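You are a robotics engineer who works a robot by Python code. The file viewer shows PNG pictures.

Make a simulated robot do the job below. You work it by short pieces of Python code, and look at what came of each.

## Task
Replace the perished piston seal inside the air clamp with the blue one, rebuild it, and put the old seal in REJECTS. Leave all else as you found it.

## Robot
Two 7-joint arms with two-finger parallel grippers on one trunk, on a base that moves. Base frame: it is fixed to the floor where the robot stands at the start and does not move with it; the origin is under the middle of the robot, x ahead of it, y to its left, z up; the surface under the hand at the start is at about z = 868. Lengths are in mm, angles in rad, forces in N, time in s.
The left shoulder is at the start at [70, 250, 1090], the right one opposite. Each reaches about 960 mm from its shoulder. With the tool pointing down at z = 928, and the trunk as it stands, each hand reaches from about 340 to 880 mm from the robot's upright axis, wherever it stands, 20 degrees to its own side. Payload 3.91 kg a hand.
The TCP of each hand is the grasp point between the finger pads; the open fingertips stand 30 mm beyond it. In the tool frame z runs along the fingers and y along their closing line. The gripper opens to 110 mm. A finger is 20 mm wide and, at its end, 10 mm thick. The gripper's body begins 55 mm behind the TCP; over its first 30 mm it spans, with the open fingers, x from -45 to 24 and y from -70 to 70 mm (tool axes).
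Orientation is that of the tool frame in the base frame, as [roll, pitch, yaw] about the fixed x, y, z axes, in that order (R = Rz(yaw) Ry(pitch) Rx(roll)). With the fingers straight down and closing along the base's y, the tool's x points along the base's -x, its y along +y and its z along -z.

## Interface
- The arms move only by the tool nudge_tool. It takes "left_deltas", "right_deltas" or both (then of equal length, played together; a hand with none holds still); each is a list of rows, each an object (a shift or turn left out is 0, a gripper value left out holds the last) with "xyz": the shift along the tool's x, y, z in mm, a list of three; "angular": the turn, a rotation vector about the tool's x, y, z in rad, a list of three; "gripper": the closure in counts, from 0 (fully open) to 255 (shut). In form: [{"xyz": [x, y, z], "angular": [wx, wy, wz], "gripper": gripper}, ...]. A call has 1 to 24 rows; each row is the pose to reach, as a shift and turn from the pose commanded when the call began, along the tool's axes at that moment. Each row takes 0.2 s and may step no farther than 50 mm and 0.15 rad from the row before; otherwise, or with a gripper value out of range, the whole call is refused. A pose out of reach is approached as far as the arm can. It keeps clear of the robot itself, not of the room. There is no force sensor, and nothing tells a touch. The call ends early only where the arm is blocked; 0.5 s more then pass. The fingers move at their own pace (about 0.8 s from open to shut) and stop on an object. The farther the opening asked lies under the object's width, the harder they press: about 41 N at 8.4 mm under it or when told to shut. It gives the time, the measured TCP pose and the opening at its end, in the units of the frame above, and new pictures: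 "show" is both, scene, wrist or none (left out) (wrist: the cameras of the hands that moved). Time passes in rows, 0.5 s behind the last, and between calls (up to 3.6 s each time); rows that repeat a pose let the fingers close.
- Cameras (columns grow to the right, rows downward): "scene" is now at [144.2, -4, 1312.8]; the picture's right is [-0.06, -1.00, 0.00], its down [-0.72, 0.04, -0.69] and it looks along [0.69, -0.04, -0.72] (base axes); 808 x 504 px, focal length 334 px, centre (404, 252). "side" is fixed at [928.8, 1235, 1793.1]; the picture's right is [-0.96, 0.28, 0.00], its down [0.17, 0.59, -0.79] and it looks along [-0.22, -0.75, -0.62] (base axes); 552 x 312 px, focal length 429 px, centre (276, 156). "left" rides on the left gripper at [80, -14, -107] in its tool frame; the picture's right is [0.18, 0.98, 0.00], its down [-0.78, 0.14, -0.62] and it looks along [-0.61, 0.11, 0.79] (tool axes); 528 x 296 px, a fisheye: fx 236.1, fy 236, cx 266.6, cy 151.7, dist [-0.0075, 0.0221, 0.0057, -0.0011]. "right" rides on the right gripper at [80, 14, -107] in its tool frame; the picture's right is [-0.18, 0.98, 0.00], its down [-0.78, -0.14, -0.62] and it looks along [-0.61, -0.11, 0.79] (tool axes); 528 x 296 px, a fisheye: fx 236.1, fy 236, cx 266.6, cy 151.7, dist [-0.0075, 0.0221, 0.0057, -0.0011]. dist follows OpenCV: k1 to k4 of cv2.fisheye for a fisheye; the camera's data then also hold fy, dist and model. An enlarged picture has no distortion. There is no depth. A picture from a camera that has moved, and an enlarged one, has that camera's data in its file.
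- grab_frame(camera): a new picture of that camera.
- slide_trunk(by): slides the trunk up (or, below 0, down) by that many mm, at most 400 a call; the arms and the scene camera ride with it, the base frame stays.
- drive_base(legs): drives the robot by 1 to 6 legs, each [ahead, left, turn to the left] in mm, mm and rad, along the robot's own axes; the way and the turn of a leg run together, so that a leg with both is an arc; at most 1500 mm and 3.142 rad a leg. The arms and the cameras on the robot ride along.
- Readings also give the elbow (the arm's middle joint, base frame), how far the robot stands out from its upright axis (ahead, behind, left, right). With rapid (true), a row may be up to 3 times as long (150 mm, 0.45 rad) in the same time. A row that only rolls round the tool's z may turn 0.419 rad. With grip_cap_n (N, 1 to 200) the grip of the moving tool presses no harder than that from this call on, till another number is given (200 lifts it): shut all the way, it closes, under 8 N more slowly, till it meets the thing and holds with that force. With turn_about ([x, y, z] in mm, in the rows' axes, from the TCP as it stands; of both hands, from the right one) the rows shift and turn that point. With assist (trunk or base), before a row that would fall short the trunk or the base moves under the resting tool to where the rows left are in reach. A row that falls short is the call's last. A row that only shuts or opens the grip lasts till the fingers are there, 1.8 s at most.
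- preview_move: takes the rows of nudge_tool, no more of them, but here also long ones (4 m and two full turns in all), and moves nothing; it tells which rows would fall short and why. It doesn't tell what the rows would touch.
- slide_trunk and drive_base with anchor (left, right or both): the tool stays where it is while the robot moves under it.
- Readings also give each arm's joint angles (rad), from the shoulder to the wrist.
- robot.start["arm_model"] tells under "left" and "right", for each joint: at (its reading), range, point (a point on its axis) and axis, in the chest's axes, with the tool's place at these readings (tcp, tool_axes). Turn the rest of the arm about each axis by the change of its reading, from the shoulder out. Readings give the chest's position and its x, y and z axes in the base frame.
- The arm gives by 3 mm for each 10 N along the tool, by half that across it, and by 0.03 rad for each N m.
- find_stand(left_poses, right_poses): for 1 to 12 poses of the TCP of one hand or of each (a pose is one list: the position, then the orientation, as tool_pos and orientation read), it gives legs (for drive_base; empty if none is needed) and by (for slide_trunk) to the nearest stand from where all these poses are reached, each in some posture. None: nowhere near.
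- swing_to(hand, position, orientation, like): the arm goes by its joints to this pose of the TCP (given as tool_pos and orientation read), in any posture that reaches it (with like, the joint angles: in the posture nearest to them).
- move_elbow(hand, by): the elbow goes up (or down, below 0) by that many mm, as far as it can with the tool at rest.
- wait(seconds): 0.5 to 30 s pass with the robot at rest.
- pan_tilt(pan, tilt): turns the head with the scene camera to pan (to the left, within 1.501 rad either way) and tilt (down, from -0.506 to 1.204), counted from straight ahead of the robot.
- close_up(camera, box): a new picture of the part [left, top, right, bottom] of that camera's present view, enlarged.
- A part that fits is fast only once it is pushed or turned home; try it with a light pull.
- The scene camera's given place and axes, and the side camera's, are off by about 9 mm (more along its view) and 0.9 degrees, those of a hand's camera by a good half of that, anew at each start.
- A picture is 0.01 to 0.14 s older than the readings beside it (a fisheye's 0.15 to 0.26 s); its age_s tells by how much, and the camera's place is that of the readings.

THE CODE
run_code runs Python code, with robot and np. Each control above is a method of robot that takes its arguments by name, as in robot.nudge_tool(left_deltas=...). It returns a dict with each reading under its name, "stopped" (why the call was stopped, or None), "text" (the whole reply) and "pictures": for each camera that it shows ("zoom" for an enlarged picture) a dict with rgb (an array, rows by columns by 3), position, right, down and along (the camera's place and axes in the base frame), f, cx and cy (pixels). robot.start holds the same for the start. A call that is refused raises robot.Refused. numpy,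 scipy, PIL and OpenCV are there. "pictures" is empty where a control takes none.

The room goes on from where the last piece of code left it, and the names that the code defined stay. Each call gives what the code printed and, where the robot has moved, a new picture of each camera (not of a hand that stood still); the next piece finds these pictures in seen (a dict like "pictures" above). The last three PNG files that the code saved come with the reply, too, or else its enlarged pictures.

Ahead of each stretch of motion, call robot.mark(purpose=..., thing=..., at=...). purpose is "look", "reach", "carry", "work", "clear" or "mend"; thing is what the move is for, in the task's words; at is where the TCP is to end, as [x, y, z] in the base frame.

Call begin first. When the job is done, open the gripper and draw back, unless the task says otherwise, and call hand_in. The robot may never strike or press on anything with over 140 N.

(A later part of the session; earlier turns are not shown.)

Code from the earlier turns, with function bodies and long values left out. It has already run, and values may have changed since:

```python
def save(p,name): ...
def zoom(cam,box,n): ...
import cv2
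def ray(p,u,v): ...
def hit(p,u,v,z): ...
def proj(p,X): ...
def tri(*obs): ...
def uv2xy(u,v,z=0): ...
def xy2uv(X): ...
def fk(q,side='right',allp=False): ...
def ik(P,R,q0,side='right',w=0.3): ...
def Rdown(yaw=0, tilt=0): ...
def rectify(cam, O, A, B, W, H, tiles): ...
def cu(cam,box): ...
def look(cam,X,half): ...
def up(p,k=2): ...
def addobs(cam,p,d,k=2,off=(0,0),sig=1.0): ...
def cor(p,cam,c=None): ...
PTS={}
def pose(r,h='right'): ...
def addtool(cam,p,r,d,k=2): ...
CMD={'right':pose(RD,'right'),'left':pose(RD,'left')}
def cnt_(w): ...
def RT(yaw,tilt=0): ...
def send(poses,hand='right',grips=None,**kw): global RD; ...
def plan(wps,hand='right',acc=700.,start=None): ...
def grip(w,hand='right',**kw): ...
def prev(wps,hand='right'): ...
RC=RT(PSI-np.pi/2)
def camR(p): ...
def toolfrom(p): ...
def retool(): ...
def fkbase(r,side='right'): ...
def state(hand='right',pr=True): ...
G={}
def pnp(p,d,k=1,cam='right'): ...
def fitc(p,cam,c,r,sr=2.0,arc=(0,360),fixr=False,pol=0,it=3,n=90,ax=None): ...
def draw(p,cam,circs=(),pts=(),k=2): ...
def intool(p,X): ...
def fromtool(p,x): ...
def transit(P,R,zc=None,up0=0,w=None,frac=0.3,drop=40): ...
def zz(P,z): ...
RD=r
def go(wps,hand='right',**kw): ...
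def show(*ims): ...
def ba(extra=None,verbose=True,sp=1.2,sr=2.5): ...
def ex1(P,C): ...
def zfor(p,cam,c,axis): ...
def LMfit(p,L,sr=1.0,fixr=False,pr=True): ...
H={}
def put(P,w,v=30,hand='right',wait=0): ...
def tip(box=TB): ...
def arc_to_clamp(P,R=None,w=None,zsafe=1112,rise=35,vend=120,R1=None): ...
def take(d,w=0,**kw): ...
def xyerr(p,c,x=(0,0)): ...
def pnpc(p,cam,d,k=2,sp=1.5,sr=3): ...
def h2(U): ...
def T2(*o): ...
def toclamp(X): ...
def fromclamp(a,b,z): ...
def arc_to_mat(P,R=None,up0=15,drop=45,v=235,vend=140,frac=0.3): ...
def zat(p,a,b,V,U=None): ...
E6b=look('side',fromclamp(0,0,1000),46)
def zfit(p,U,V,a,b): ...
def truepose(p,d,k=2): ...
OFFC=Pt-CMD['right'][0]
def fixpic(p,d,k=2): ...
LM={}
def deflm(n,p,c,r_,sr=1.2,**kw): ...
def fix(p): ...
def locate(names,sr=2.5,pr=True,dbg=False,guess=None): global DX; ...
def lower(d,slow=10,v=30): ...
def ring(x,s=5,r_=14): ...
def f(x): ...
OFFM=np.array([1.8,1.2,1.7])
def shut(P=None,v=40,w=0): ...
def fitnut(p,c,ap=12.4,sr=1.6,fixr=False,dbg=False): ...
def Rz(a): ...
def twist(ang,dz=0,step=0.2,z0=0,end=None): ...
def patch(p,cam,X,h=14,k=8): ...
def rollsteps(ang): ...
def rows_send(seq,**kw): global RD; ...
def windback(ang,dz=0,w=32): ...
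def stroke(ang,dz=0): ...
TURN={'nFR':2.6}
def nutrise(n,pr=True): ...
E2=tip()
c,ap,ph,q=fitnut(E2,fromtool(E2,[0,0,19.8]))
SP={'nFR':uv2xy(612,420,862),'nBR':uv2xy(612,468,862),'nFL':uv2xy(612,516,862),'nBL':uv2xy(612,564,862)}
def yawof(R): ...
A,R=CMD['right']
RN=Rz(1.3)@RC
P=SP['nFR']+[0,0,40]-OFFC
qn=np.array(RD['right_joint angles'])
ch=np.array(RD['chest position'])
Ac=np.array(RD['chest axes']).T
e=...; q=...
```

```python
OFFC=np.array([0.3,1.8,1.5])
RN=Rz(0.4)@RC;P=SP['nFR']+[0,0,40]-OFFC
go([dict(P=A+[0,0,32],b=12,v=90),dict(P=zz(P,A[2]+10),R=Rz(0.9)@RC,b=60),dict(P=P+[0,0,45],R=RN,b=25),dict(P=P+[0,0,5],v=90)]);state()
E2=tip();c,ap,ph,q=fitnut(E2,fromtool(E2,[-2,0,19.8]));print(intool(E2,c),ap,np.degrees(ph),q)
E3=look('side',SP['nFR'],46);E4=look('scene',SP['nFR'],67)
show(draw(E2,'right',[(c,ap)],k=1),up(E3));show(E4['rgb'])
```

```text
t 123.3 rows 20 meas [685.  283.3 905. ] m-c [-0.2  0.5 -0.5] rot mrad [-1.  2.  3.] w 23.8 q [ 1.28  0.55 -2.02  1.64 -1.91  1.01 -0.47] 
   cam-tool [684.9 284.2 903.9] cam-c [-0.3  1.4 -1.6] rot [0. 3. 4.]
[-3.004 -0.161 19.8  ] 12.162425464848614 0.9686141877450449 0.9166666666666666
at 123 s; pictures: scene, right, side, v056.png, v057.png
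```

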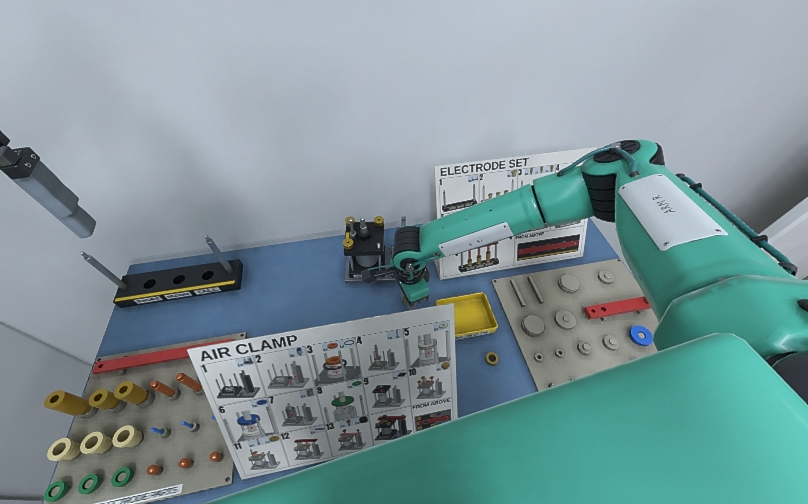

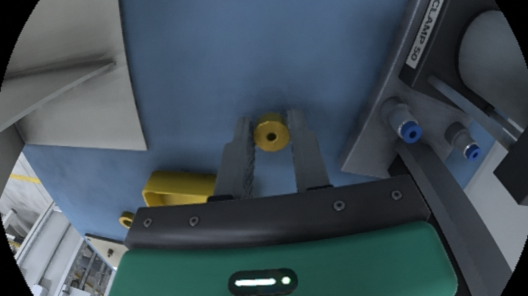

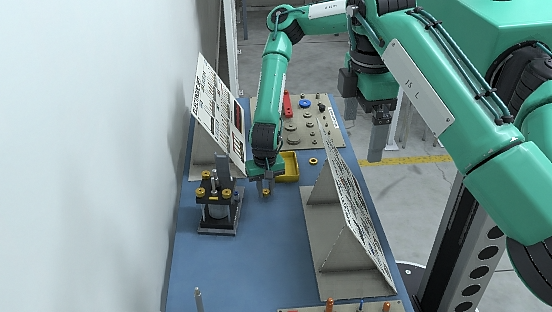

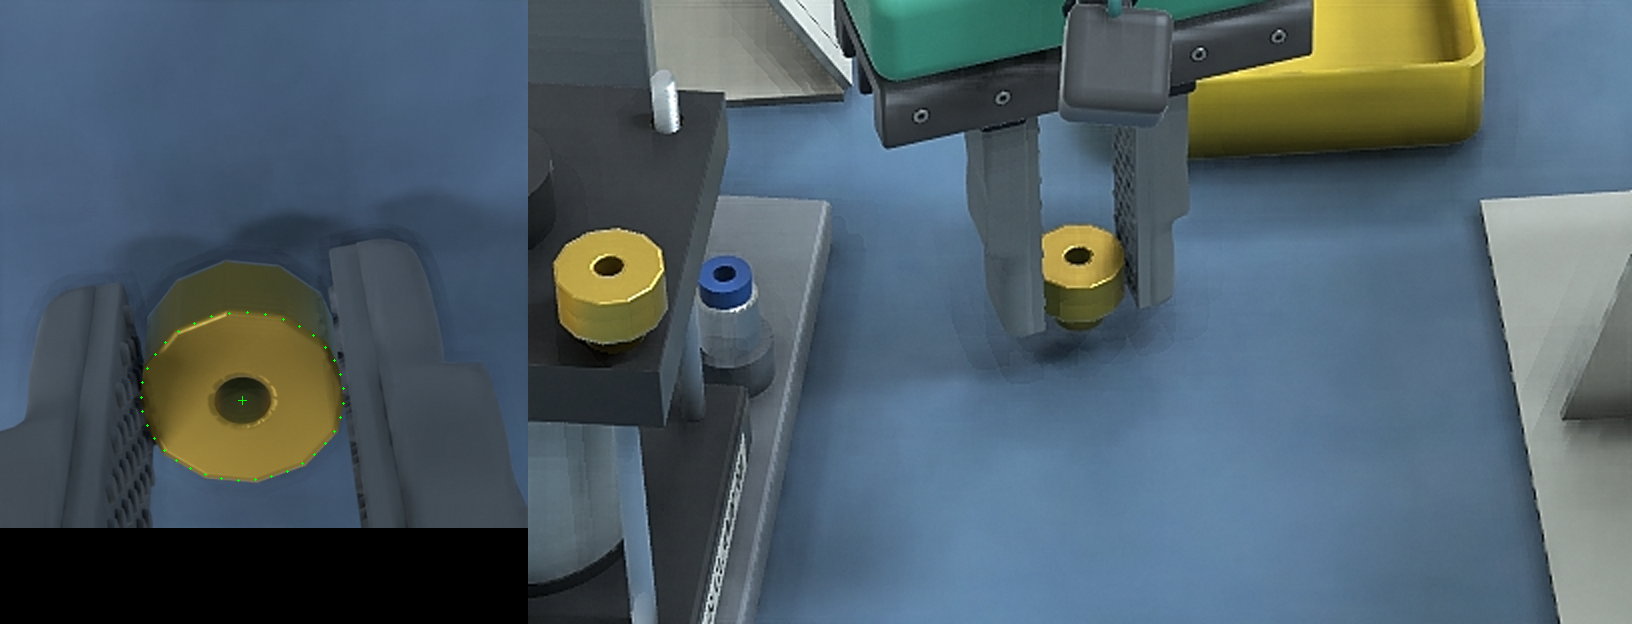

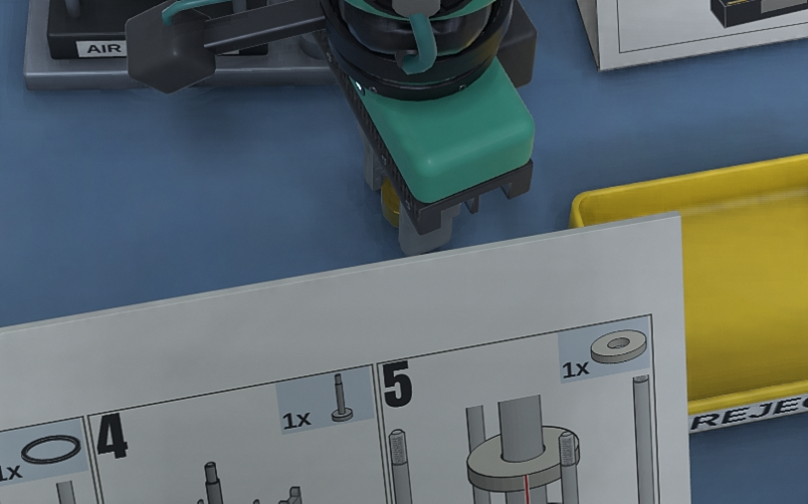

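```python
LM['fit']=(PTS['fit'].copy(),6.0);LM['fit2']=(fromclamp(39,-72,907.5),6.0)
pp_=look('right',PTS['fit'],44);c,r_,q=fitc(pp_,'right',PTS['fit'],6.0,sr=2);print(c,r_,q)
Pt,Rt=locate(['fit','fit2'],dbg=True)
dz=861.5+39-Pt[2];print(dz)
put(CMD['right'][0]+[0,0,np.clip(dz-0.5,-8,-3)],36,v=20);H['nFR']=CMD['right']
robot.mark(purpose="clear",thing="front right nut",at=list(CMD['right'][0]))
Pt,Rt=locate(['fit','fit2'])
E2=fix(tip());c,ap,ph,q=fitnut(E2,fromtool(E2,[-2,0,18.8]));print(c,intool(E2,c),ap,np.degrees(ph),q)
show(draw(E2,'right',[(c,ap)],k=1),up(look('side',SP['nFR'],46)))
```

```text
[775.979 281.846 907.521] 6.6110496358081 0.5111111111111111
   true [685.8  284.65 904.13] true-cmd [ 0.55  1.89 -1.37] rot [0.2 2.9 4. ] {'fit': 0.54, 'fit2': 0.44} res [ 0.01 -0.  ]
-3.63094088025116
t 124.2 rows 3 meas [685.8 282.1 901.8] m-c [ 0.6 -0.7  0.4] rot mrad [-1.  2.  3.] w 35.8 q [ 1.28  0.55 -2.02  1.64 -1.91  1.01 -0.48] 
   true [685.52 283.03 901.64] true-cmd [0.28 0.26 0.27] rot [-0.1  0.1  0.2] {'fit': 0.57, 'fit2': 0.56} res [ 0.03 -0.18 -0.03  0.11]
[685.983 283.255 882.839] [ 0.215  0.469 18.8  ] 11.709742393109762 0.6900820188144009 1.0
at 124 s; pictures: scene, right, side, v058.png, v059.png
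```

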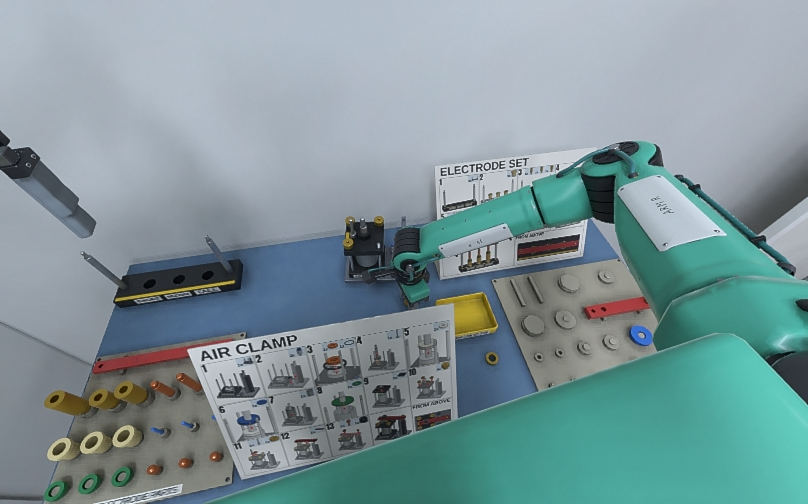

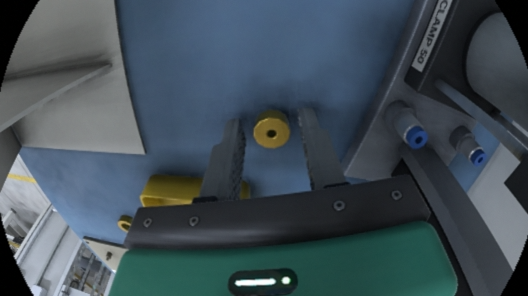

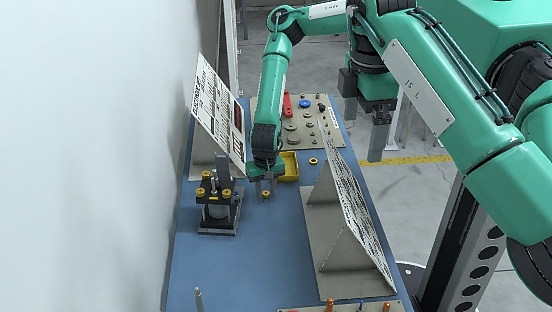

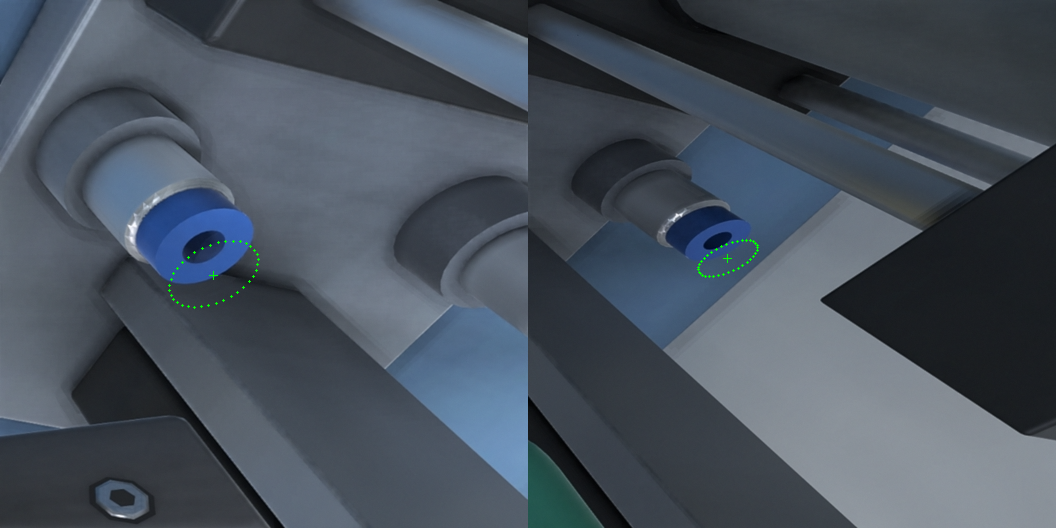

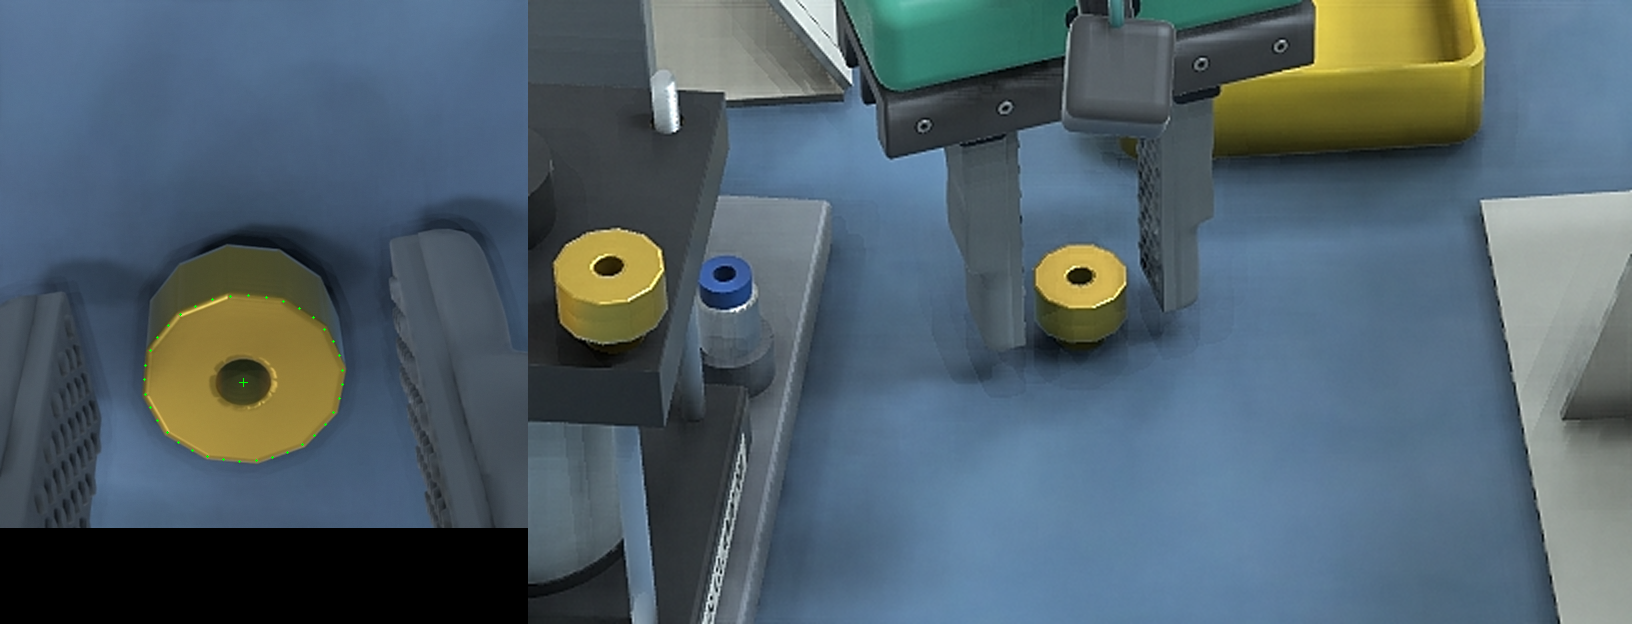

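```python
o=cor(E2,'right')['position'];PTS['s_nFR']=o+(c-o)*12.07/ap;print(PTS['s_nFR'],intool(E2,PTS['s_nFR']))
tgt=zz(PTS['gp'],1048)
robot.mark(purpose="reach",thing="guide pin in the top plate",at=list(tgt))
A=CMD['right'][0];P=tgt-OFFC
go([dict(P=zz(A,1060),b=40,v=200),dict(P=zz(A+(P-A)*0.5,1100),R=RC,b=40,w=24),dict(P=zz(P,1098),b=20),dict(P=P,v=80)]);state()
Pt,Rt=locate(['nFL','nBL','gp'])
E0=fix(tip());c,r_,q=fitc(E0,'right',LM['gp'][0],4.06,sr=1.5);print(intool(E0,c),r_,q)
show(draw(E0,'right',[(c,r_)]))
```

```text
[685.708 280.634 878.877] [-2.395  0.107 22.762]
t 127.2 rows 12 meas [ 849.4  364.6 1046.6] m-c [0.4 5.2 0.1] rot mrad [-2.  3.  4.] w 23.8 q [ 1.45  0.26 -1.84  1.21 -1.58  1.25 -0.35] 
   cam-tool [ 849.1  361.6 1048.5] cam-c [0.1 2.3 2. ] rot [-1.  3.  6.]
   true [ 849.54  363.95 1047.75] true-cmd [0.57 4.58 1.25] rot [-0.4  3.3  5.3] {'nFL': 0.59, 'nBL': 1.0, 'gp': 0.9} res [-0.05  0.04  0.05  0.03 -0.   -0.1 ]
[-3.198  0.679  1.176] 4.023068869179059 0.8666666666666667
at 127 s; pictures: scene, right, side, v060.png
```

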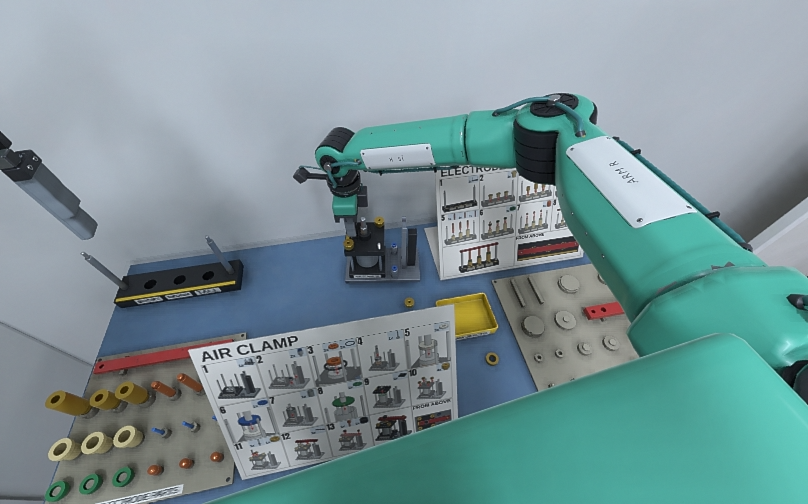

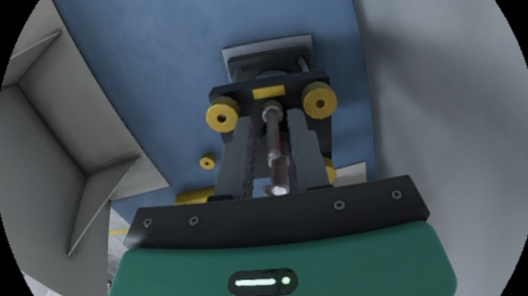

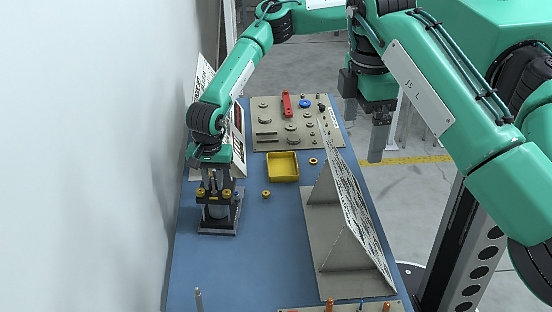

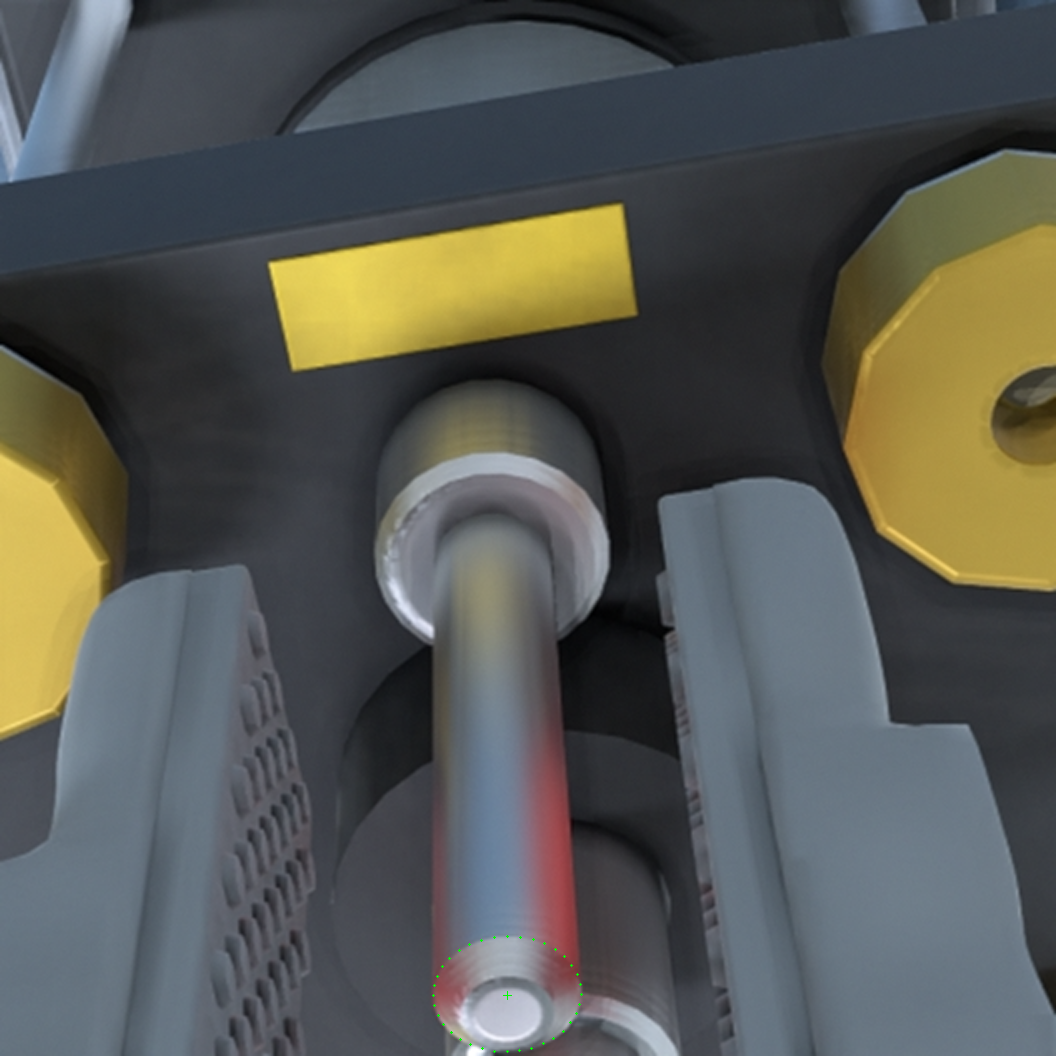

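```python
shut(CMD['right'][0]+xyerr(E0,c));G['gp']=CMD['right']
Pt,Rt=locate(['nFL','nBL','gp']);GT={'gp':(Pt,Rt)};GP_in=Rt.T@(LM['gp'][0]-Pt);print(GP_in)
TIP={'gp':tip([230,85,320,175])}
robot.mark(purpose="work",thing="guide pin (pull it out of the top plate)",at=list(zz(PTS['gp'],1054)))
go([dict(P=G['gp'][0]+[0,0,6],v=20)])
Pt,Rt=locate(['nFL','nBL'])
show(TIP['gp']['rgb'],up(look('side',PTS['gp']-[0,0,40],46)))
```

```text
t 128.0 rows 3 meas [ 848.9  359.4 1046. ] m-c [ 0.4  3.3 -0.5] rot mrad [-2.  3.  4.] w 7.0 q [ 1.45  0.27 -1.84  1.22 -1.58  1.25 -0.36] 
   true [ 848.77  359.07 1047.77] true-cmd [0.29 2.93 1.27] rot [0.4 5.1 4.9] {'nFL': 0.61, 'nBL': 1.0, 'gp': 0.54} res [-0.16  0.01 -0.08  0.03  0.58 -0.04]
[ 1.702 -0.316  1.195]
t 129.1 rows 3 meas [ 848.   359.6 1052.2] m-c [-0.5  3.5 -0.3] rot mrad [4. 1. 4.] w 7.0 q [ 1.46  0.28 -1.83  1.23 -1.58  1.26 -0.36] 
   true [ 848.48  359.15 1053.42] true-cmd [0.   3.01 0.92] rot [1.6 2.1 5.9] {'nFL': 0.59, 'nBL': 1.0} res [ 0.   -0.07 -0.    0.07]
at 129 s; pictures: scene, right, side, v061.png
```

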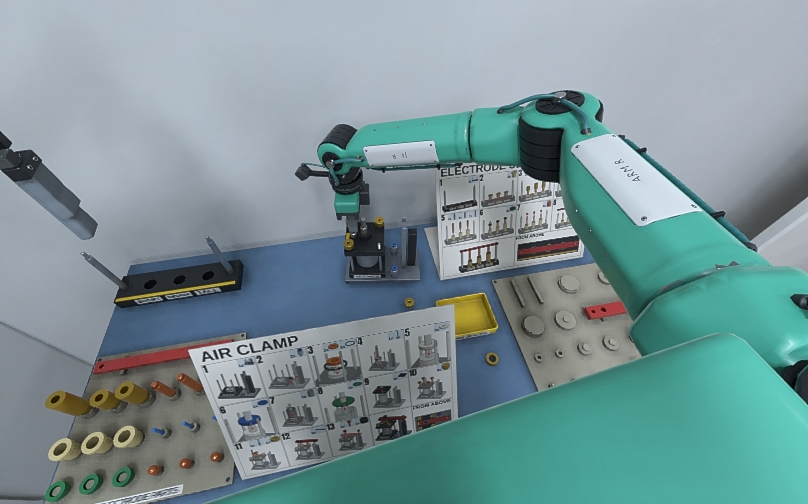

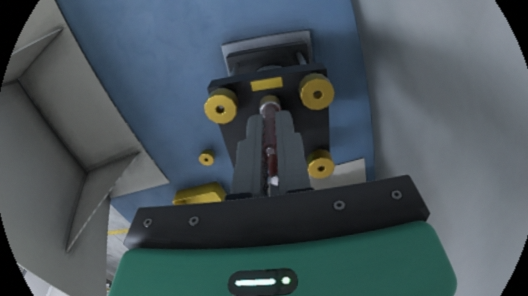

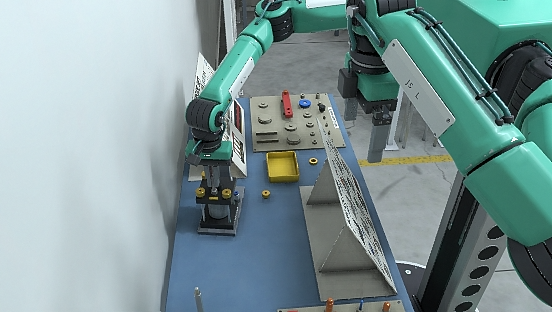

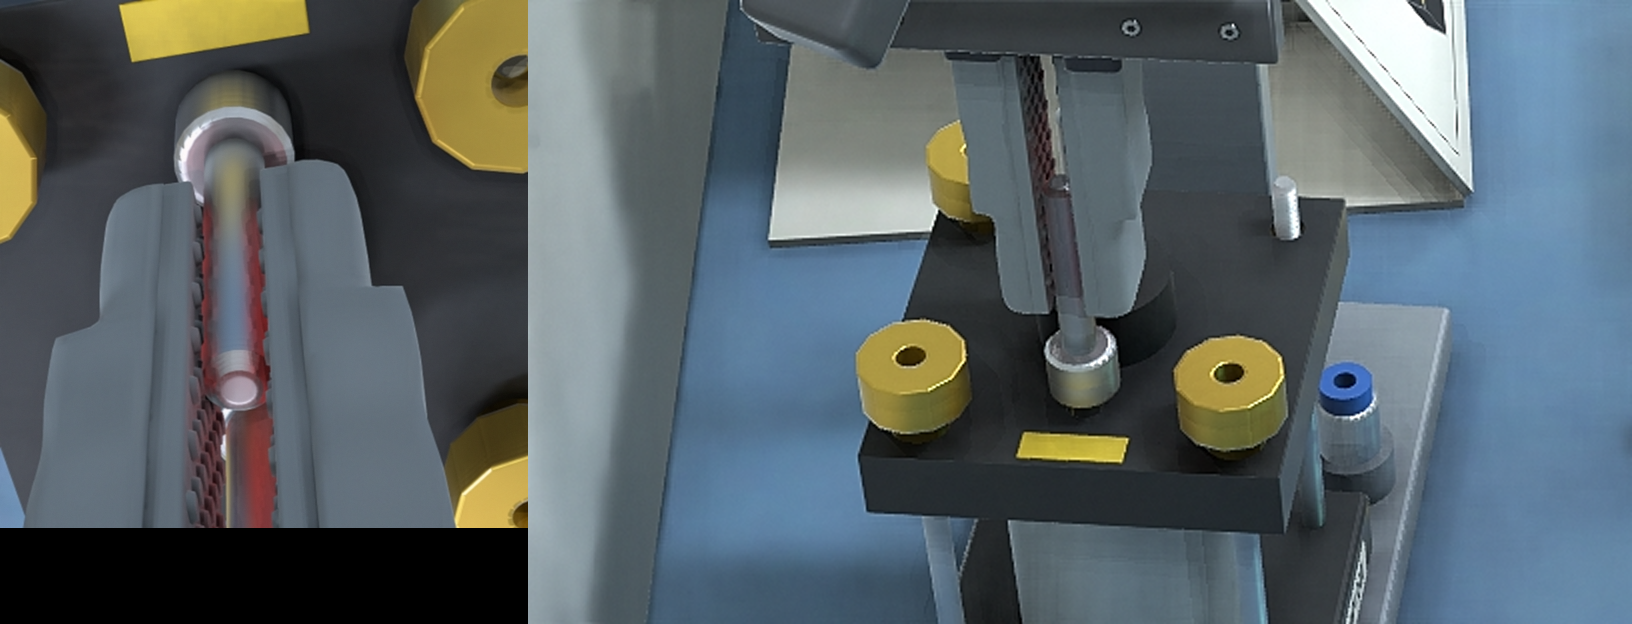

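```python
robot.mark(purpose="carry",thing="guide pin to its socket on the mat",at=list(PTS['hGP']+[0,0,59]))
go([dict(P=G['gp'][0]+[0,0,45],v=90)]);Pt,Rt=locate(['nFL','nBL'])
Q1=look('side',PTS['gp']-[0,0,25],46);Q2=look('scene',PTS['gp']-[0,0,25],67);Q3=fix(cu('right',[215,30,325,140]))
show(up(Q1));show(up(Q2));show(up(Q3))
```

```text
t 130.0 rows 3 meas [ 847.4  358.6 1091.9] m-c [-1.1  2.5  0.4] rot mrad [-1.  2.  4.] w 7.0 q [ 1.51  0.3  -1.81  1.27 -1.55  1.31 -0.34] 
   true [ 848.21  357.42 1091.24] true-cmd [-0.26  1.29 -0.26] rot [-0.8  1.3  5.8] {'nFL': 0.7, 'nBL': 1.0} res [ 0.01 -0.08 -0.01  0.07]
at 130 s; pictures: scene, right, side, v062.png, v063.png, v064.png
```

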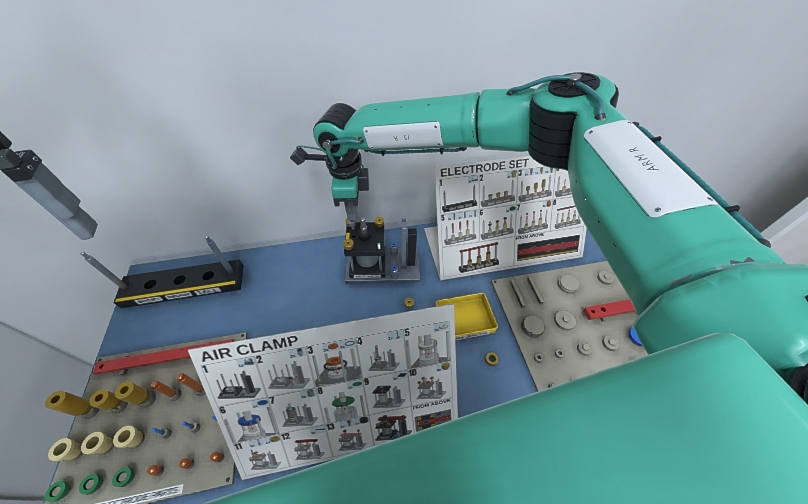

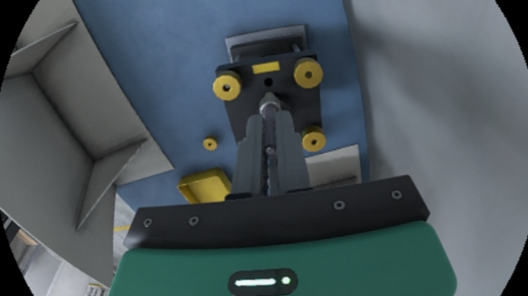

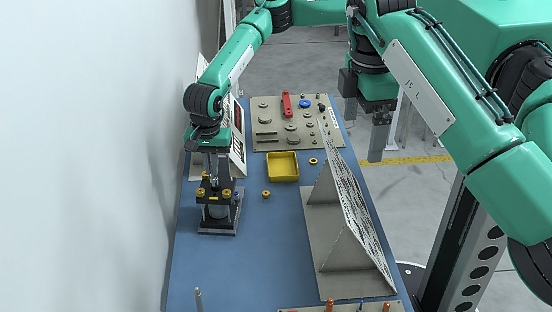

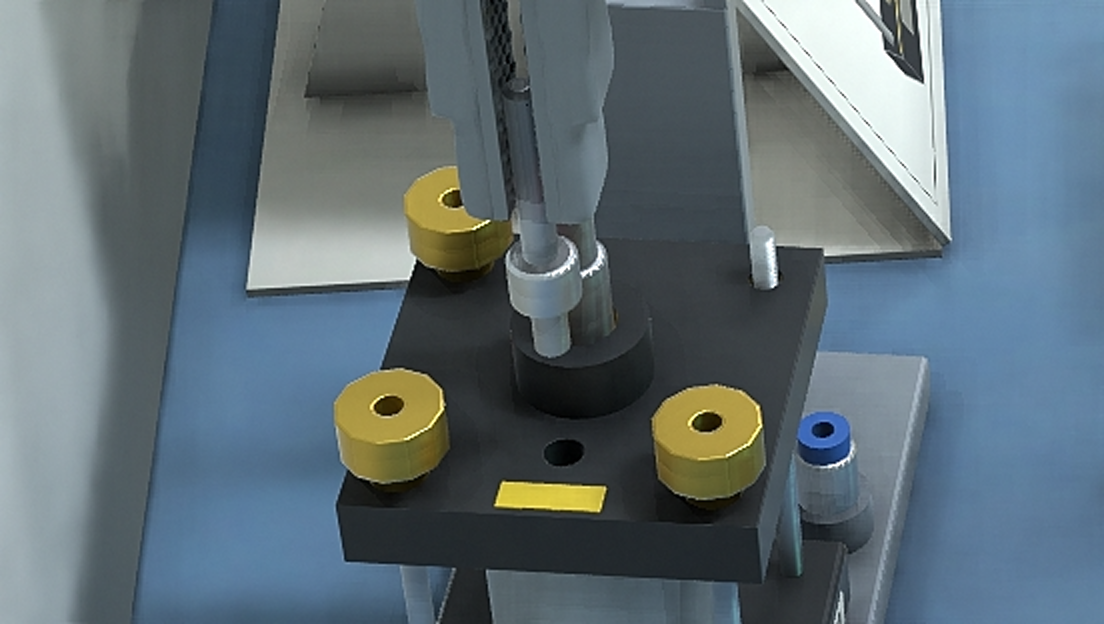

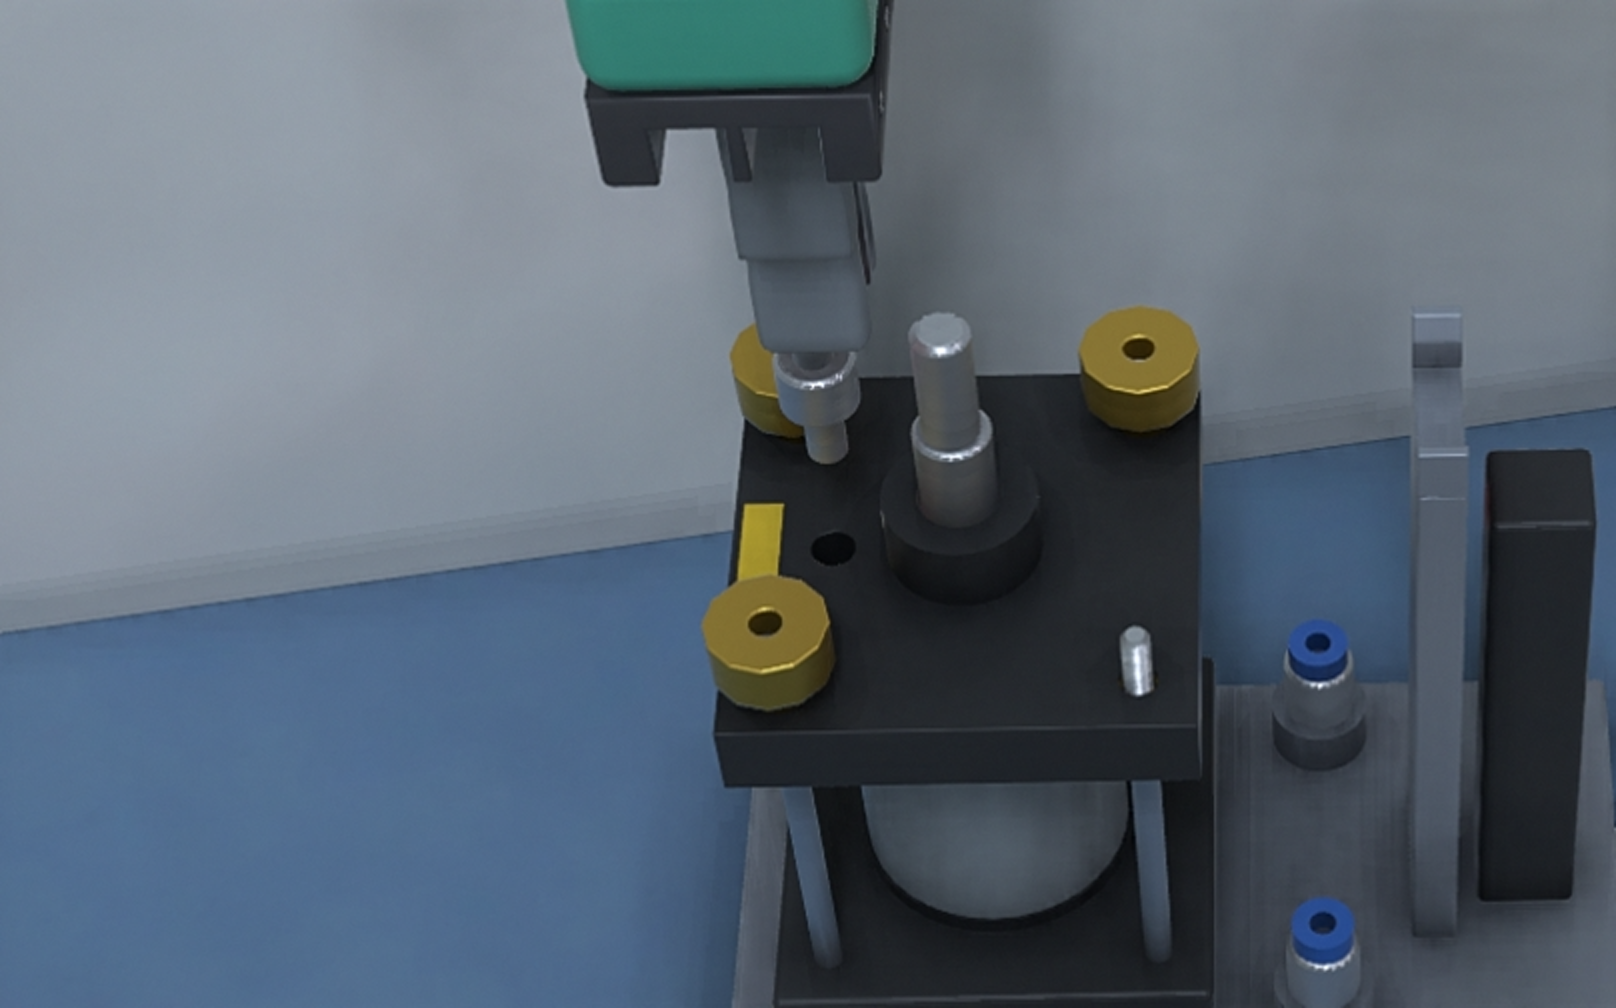

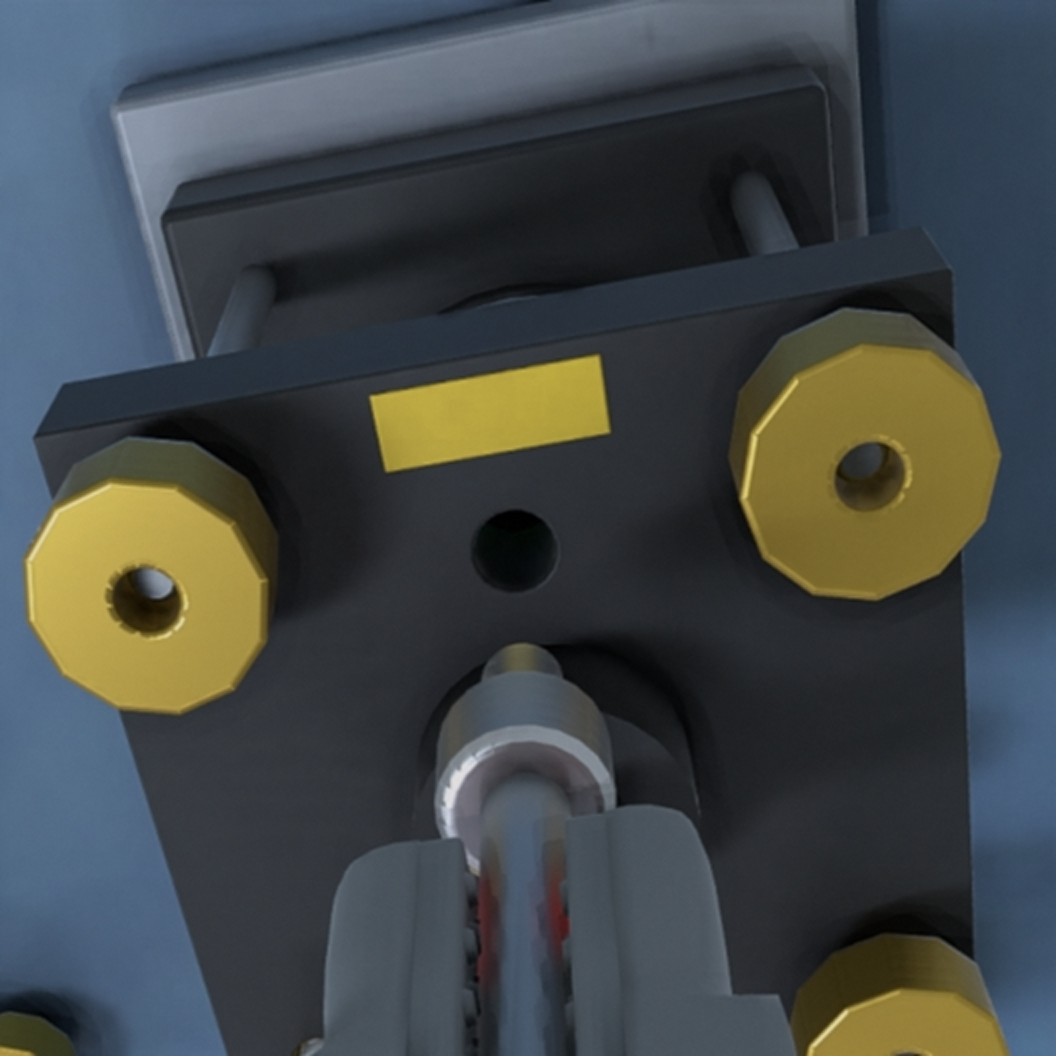

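```python
Q4=tip([230,85,320,175]);
def shift(a,b,box):
    l,t,r_,bt=box;A=a['rgb'][t:bt,l:r_].astype(np.float32);B=cv2.resize(b['rgb'][t-30:bt+30,l-30:r_+30].astype(np.float32),None,fx=4,fy=4,interpolation=cv2.INTER_CUBIC);A=cv2.resize(A,None,fx=4,fy=4,interpolation=cv2.INTER_CUBIC)
    m=cv2.matchTemplate(B,A,cv2.TM_CCOEFF_NORMED);_,mx,_,loc=cv2.minMaxLoc(m);return loc[0]/4-30,loc[1]/4-30,round(mx,2)
print('collar',shift(TIP['gp'],Q4,(185,100,285,160)),'top',shift(TIP['gp'],Q4,(215,365,262,412)))
c,r_,q=fitc(Q3,'right',zz(PTS['gp'],989.1),4.6,sr=1.2);print('plate hole',c,r_,q,toclamp(c));LM['gph']=(c,r_)
q1=pnpc(Q1,'side',dict(nFL=(707,421),nBL=(388,404),fit=(823,429)));q2=pnpc(Q2,'scene',dict(nFL=(765,622),nBR=(1138,348),rod=(939,330),fit=(1322,923)))
X,e=T2((q1,553,346),(q2,828,448));print('stub tip',X,e,Rt.T@(X-Pt))
X,e=T2((q1,762,233),(q2,1135,635));print('tie rod tip',toclamp(X),e)
STUB=np.array([1.7,-0.3,73.3])
tgt=PTS['hGP']-RC@STUB
A=CMD['right'][0];P=tgt+[0,0,9]-OFFM
go([dict(P=A+[0,0,25]+uv2xy(-50,0),b=25,v=150),dict(P=np.r_[A[:2]+(P[:2]-A[:2])*0.4,1125],b=110),dict(P=P+[0,0,50],b=40),dict(P=P,v=70)])
Pt,Rt=locate(['blue','GP','OP'],dbg=True);print('tip off',Pt+Rt@STUB-PTS['hGP'])
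show(up(look('side',PTS['hGP'],46)))
```

```text
collar (-0.25, -0.25, 0.93) top (0.0, 0.0, 0.93)
plate hole [849.362 361.456 989.1  ] 4.599261762370249 0.9888888888888889 [ -0.113  26.881 989.1  ]
pnp [ 0.3  0.1  0.1  0.1 -0.2 -1.4] rms px 0.13
pnp [-0.2  0.6 -0.5 -0.7  0.6 -0.8] rms px 0.24
stub tip [ 848.83   359.397 1019.45 ] [0.13, 0.13] [ 2.15  -0.054 71.783]
tie rod tip [ -36.064  -36.093 1003.087] [0.15, 0.15]
t 135.3 rows 22 meas [ 373.8 -258.3  962.3] m-c [ 0.3 -0.  -2.2] rot mrad [1. 1. 4.] w 0.0 q [ 1.48  1.76 -2.21  1.56 -1.54  0.84 -1.54] 
   true [ 374.23 -259.01  965.26] true-cmd [ 0.77 -0.72  0.77] rot [1.  4.2 9.8] {'blue': 0.98, 'GP': 1.0, 'OP': 0.97} res [ 0.05 -0.13 -0.58 -0.08  0.21  0.51]
tip off [-1.356 -1.84   8.071]
at 135 s; pictures: scene, right, side, v065.png, v066.png
```

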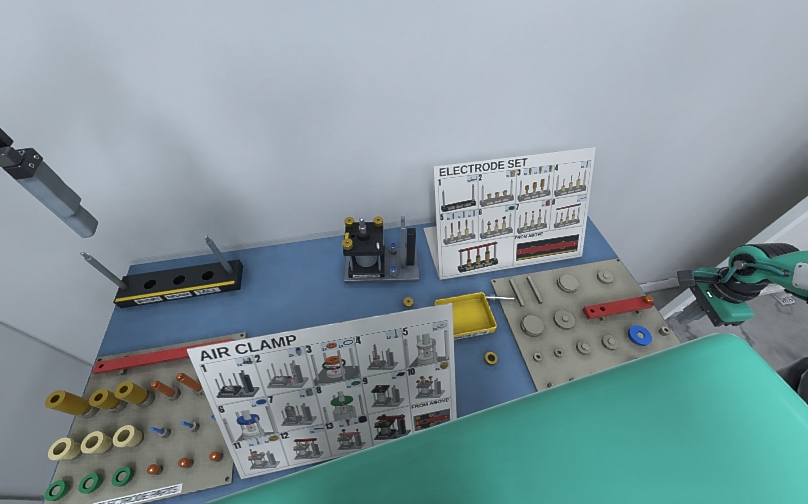

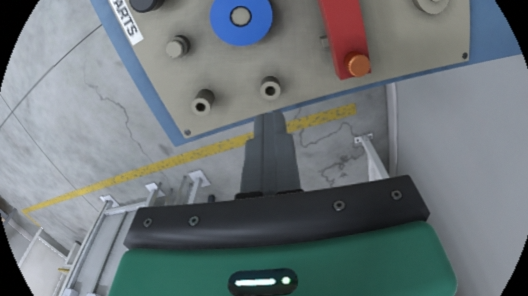

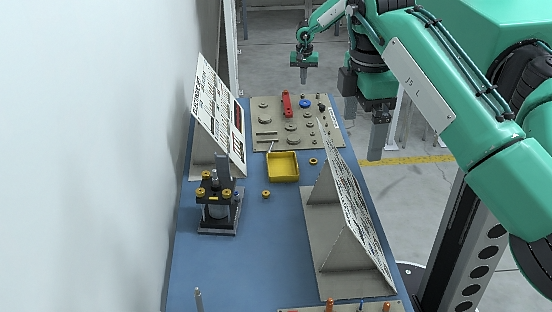

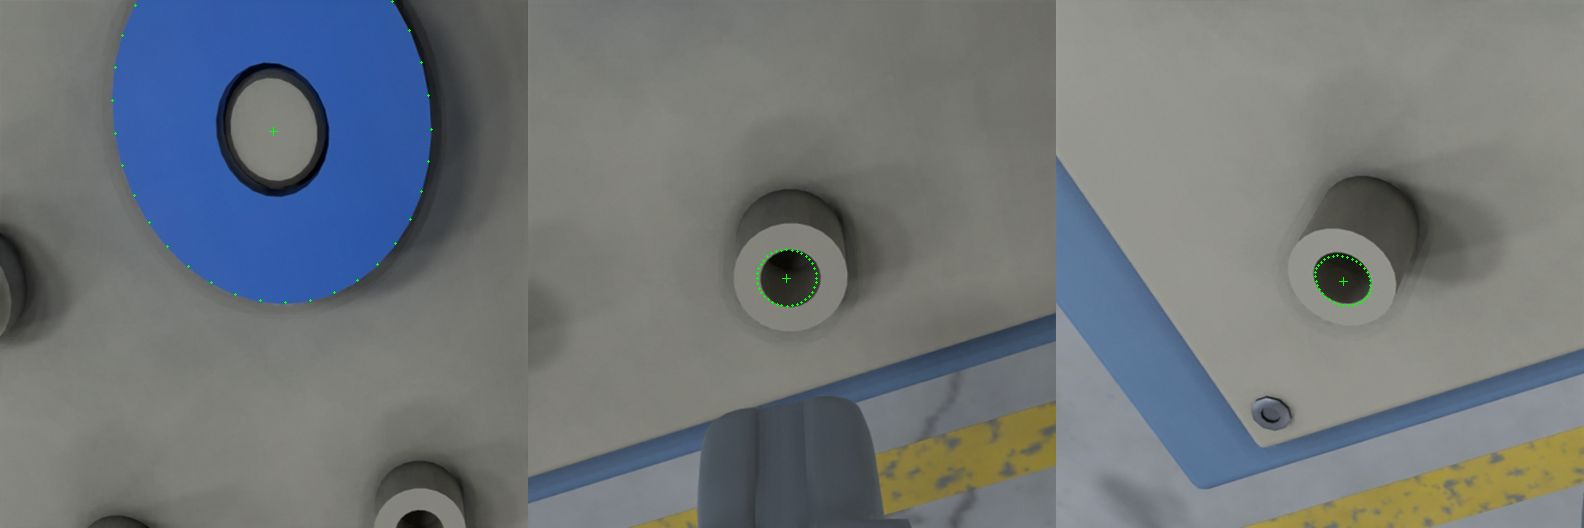

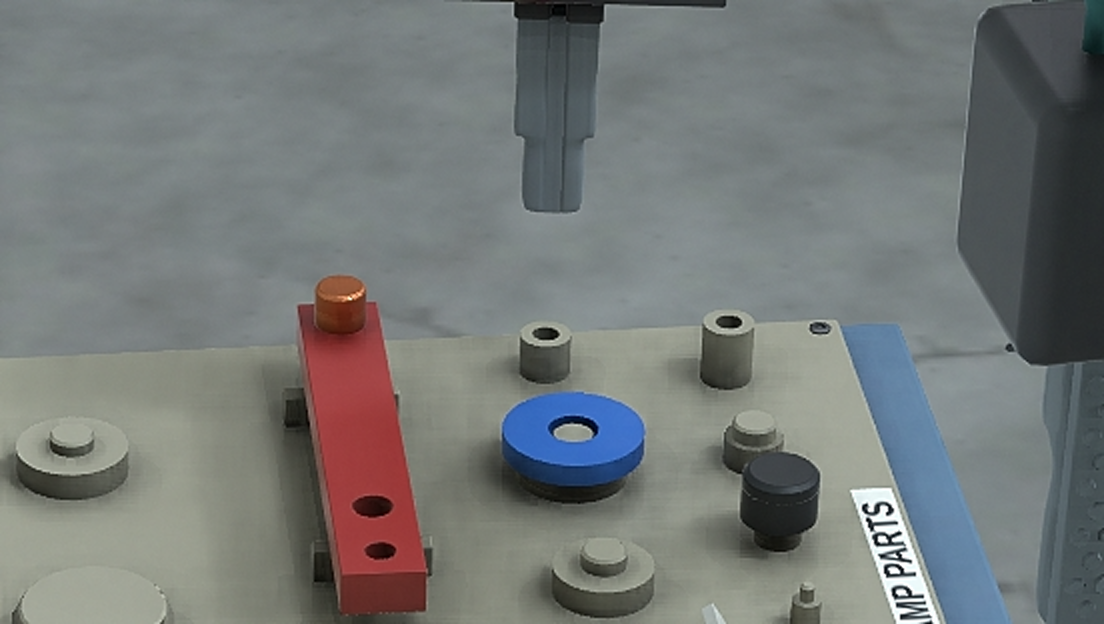

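```python
Q1=cu('scene',[435,255,570,340]);Q2=cu('side',[235,125,327,177]);Q3=look('side',fromclamp(0,0,990),46)
show(up(Q1));show(up(Q2));show(up(Q3))
print(RD['text'])
```

```text
time_s: 135.3
left_tool_pos: [631.2, 714.0, 1403.6]
left_orientation: [-3.141, -0.002, 3.03]
left_width: 110.2
left_joint angles: [1.646, 1.005, -1.07, 2.162, 1.944, -2.005, 1.25]
left_elbow: [540.2, 1038.8, 1430.4]
right_tool_pos: [373.8, -258.3, 962.3]
right_orientation: [-3.14, 0.0, 1.208]
right_width: 0.0
right_joint angles: [1.478, 1.765, -2.206, 1.559, -1.536, 0.845, -1.545]
right_elbow: [115.1, -146.3, 1400.1]
right joints allow a turn about the tool's z of: [4.538, -1.396]
trunk travel left (down, up): [-840.0, 100.0]
robot x, y, heading: [181.1, 500.4, -0.11]
stands out: [474.0, 290.0, 657.0, 777.0]
chest position: [182.8, 495.3, 1406.5]
chest axes: [[0.9938, -0.1111, -0.0023], [0.1111, 0.9938, 0.001], [0.0021, -0.0013, 1.0]]
head pan, tilt: [-0.298, 0.899]
at 135 s; pictures: v067.png, v068.png, v069.png
```

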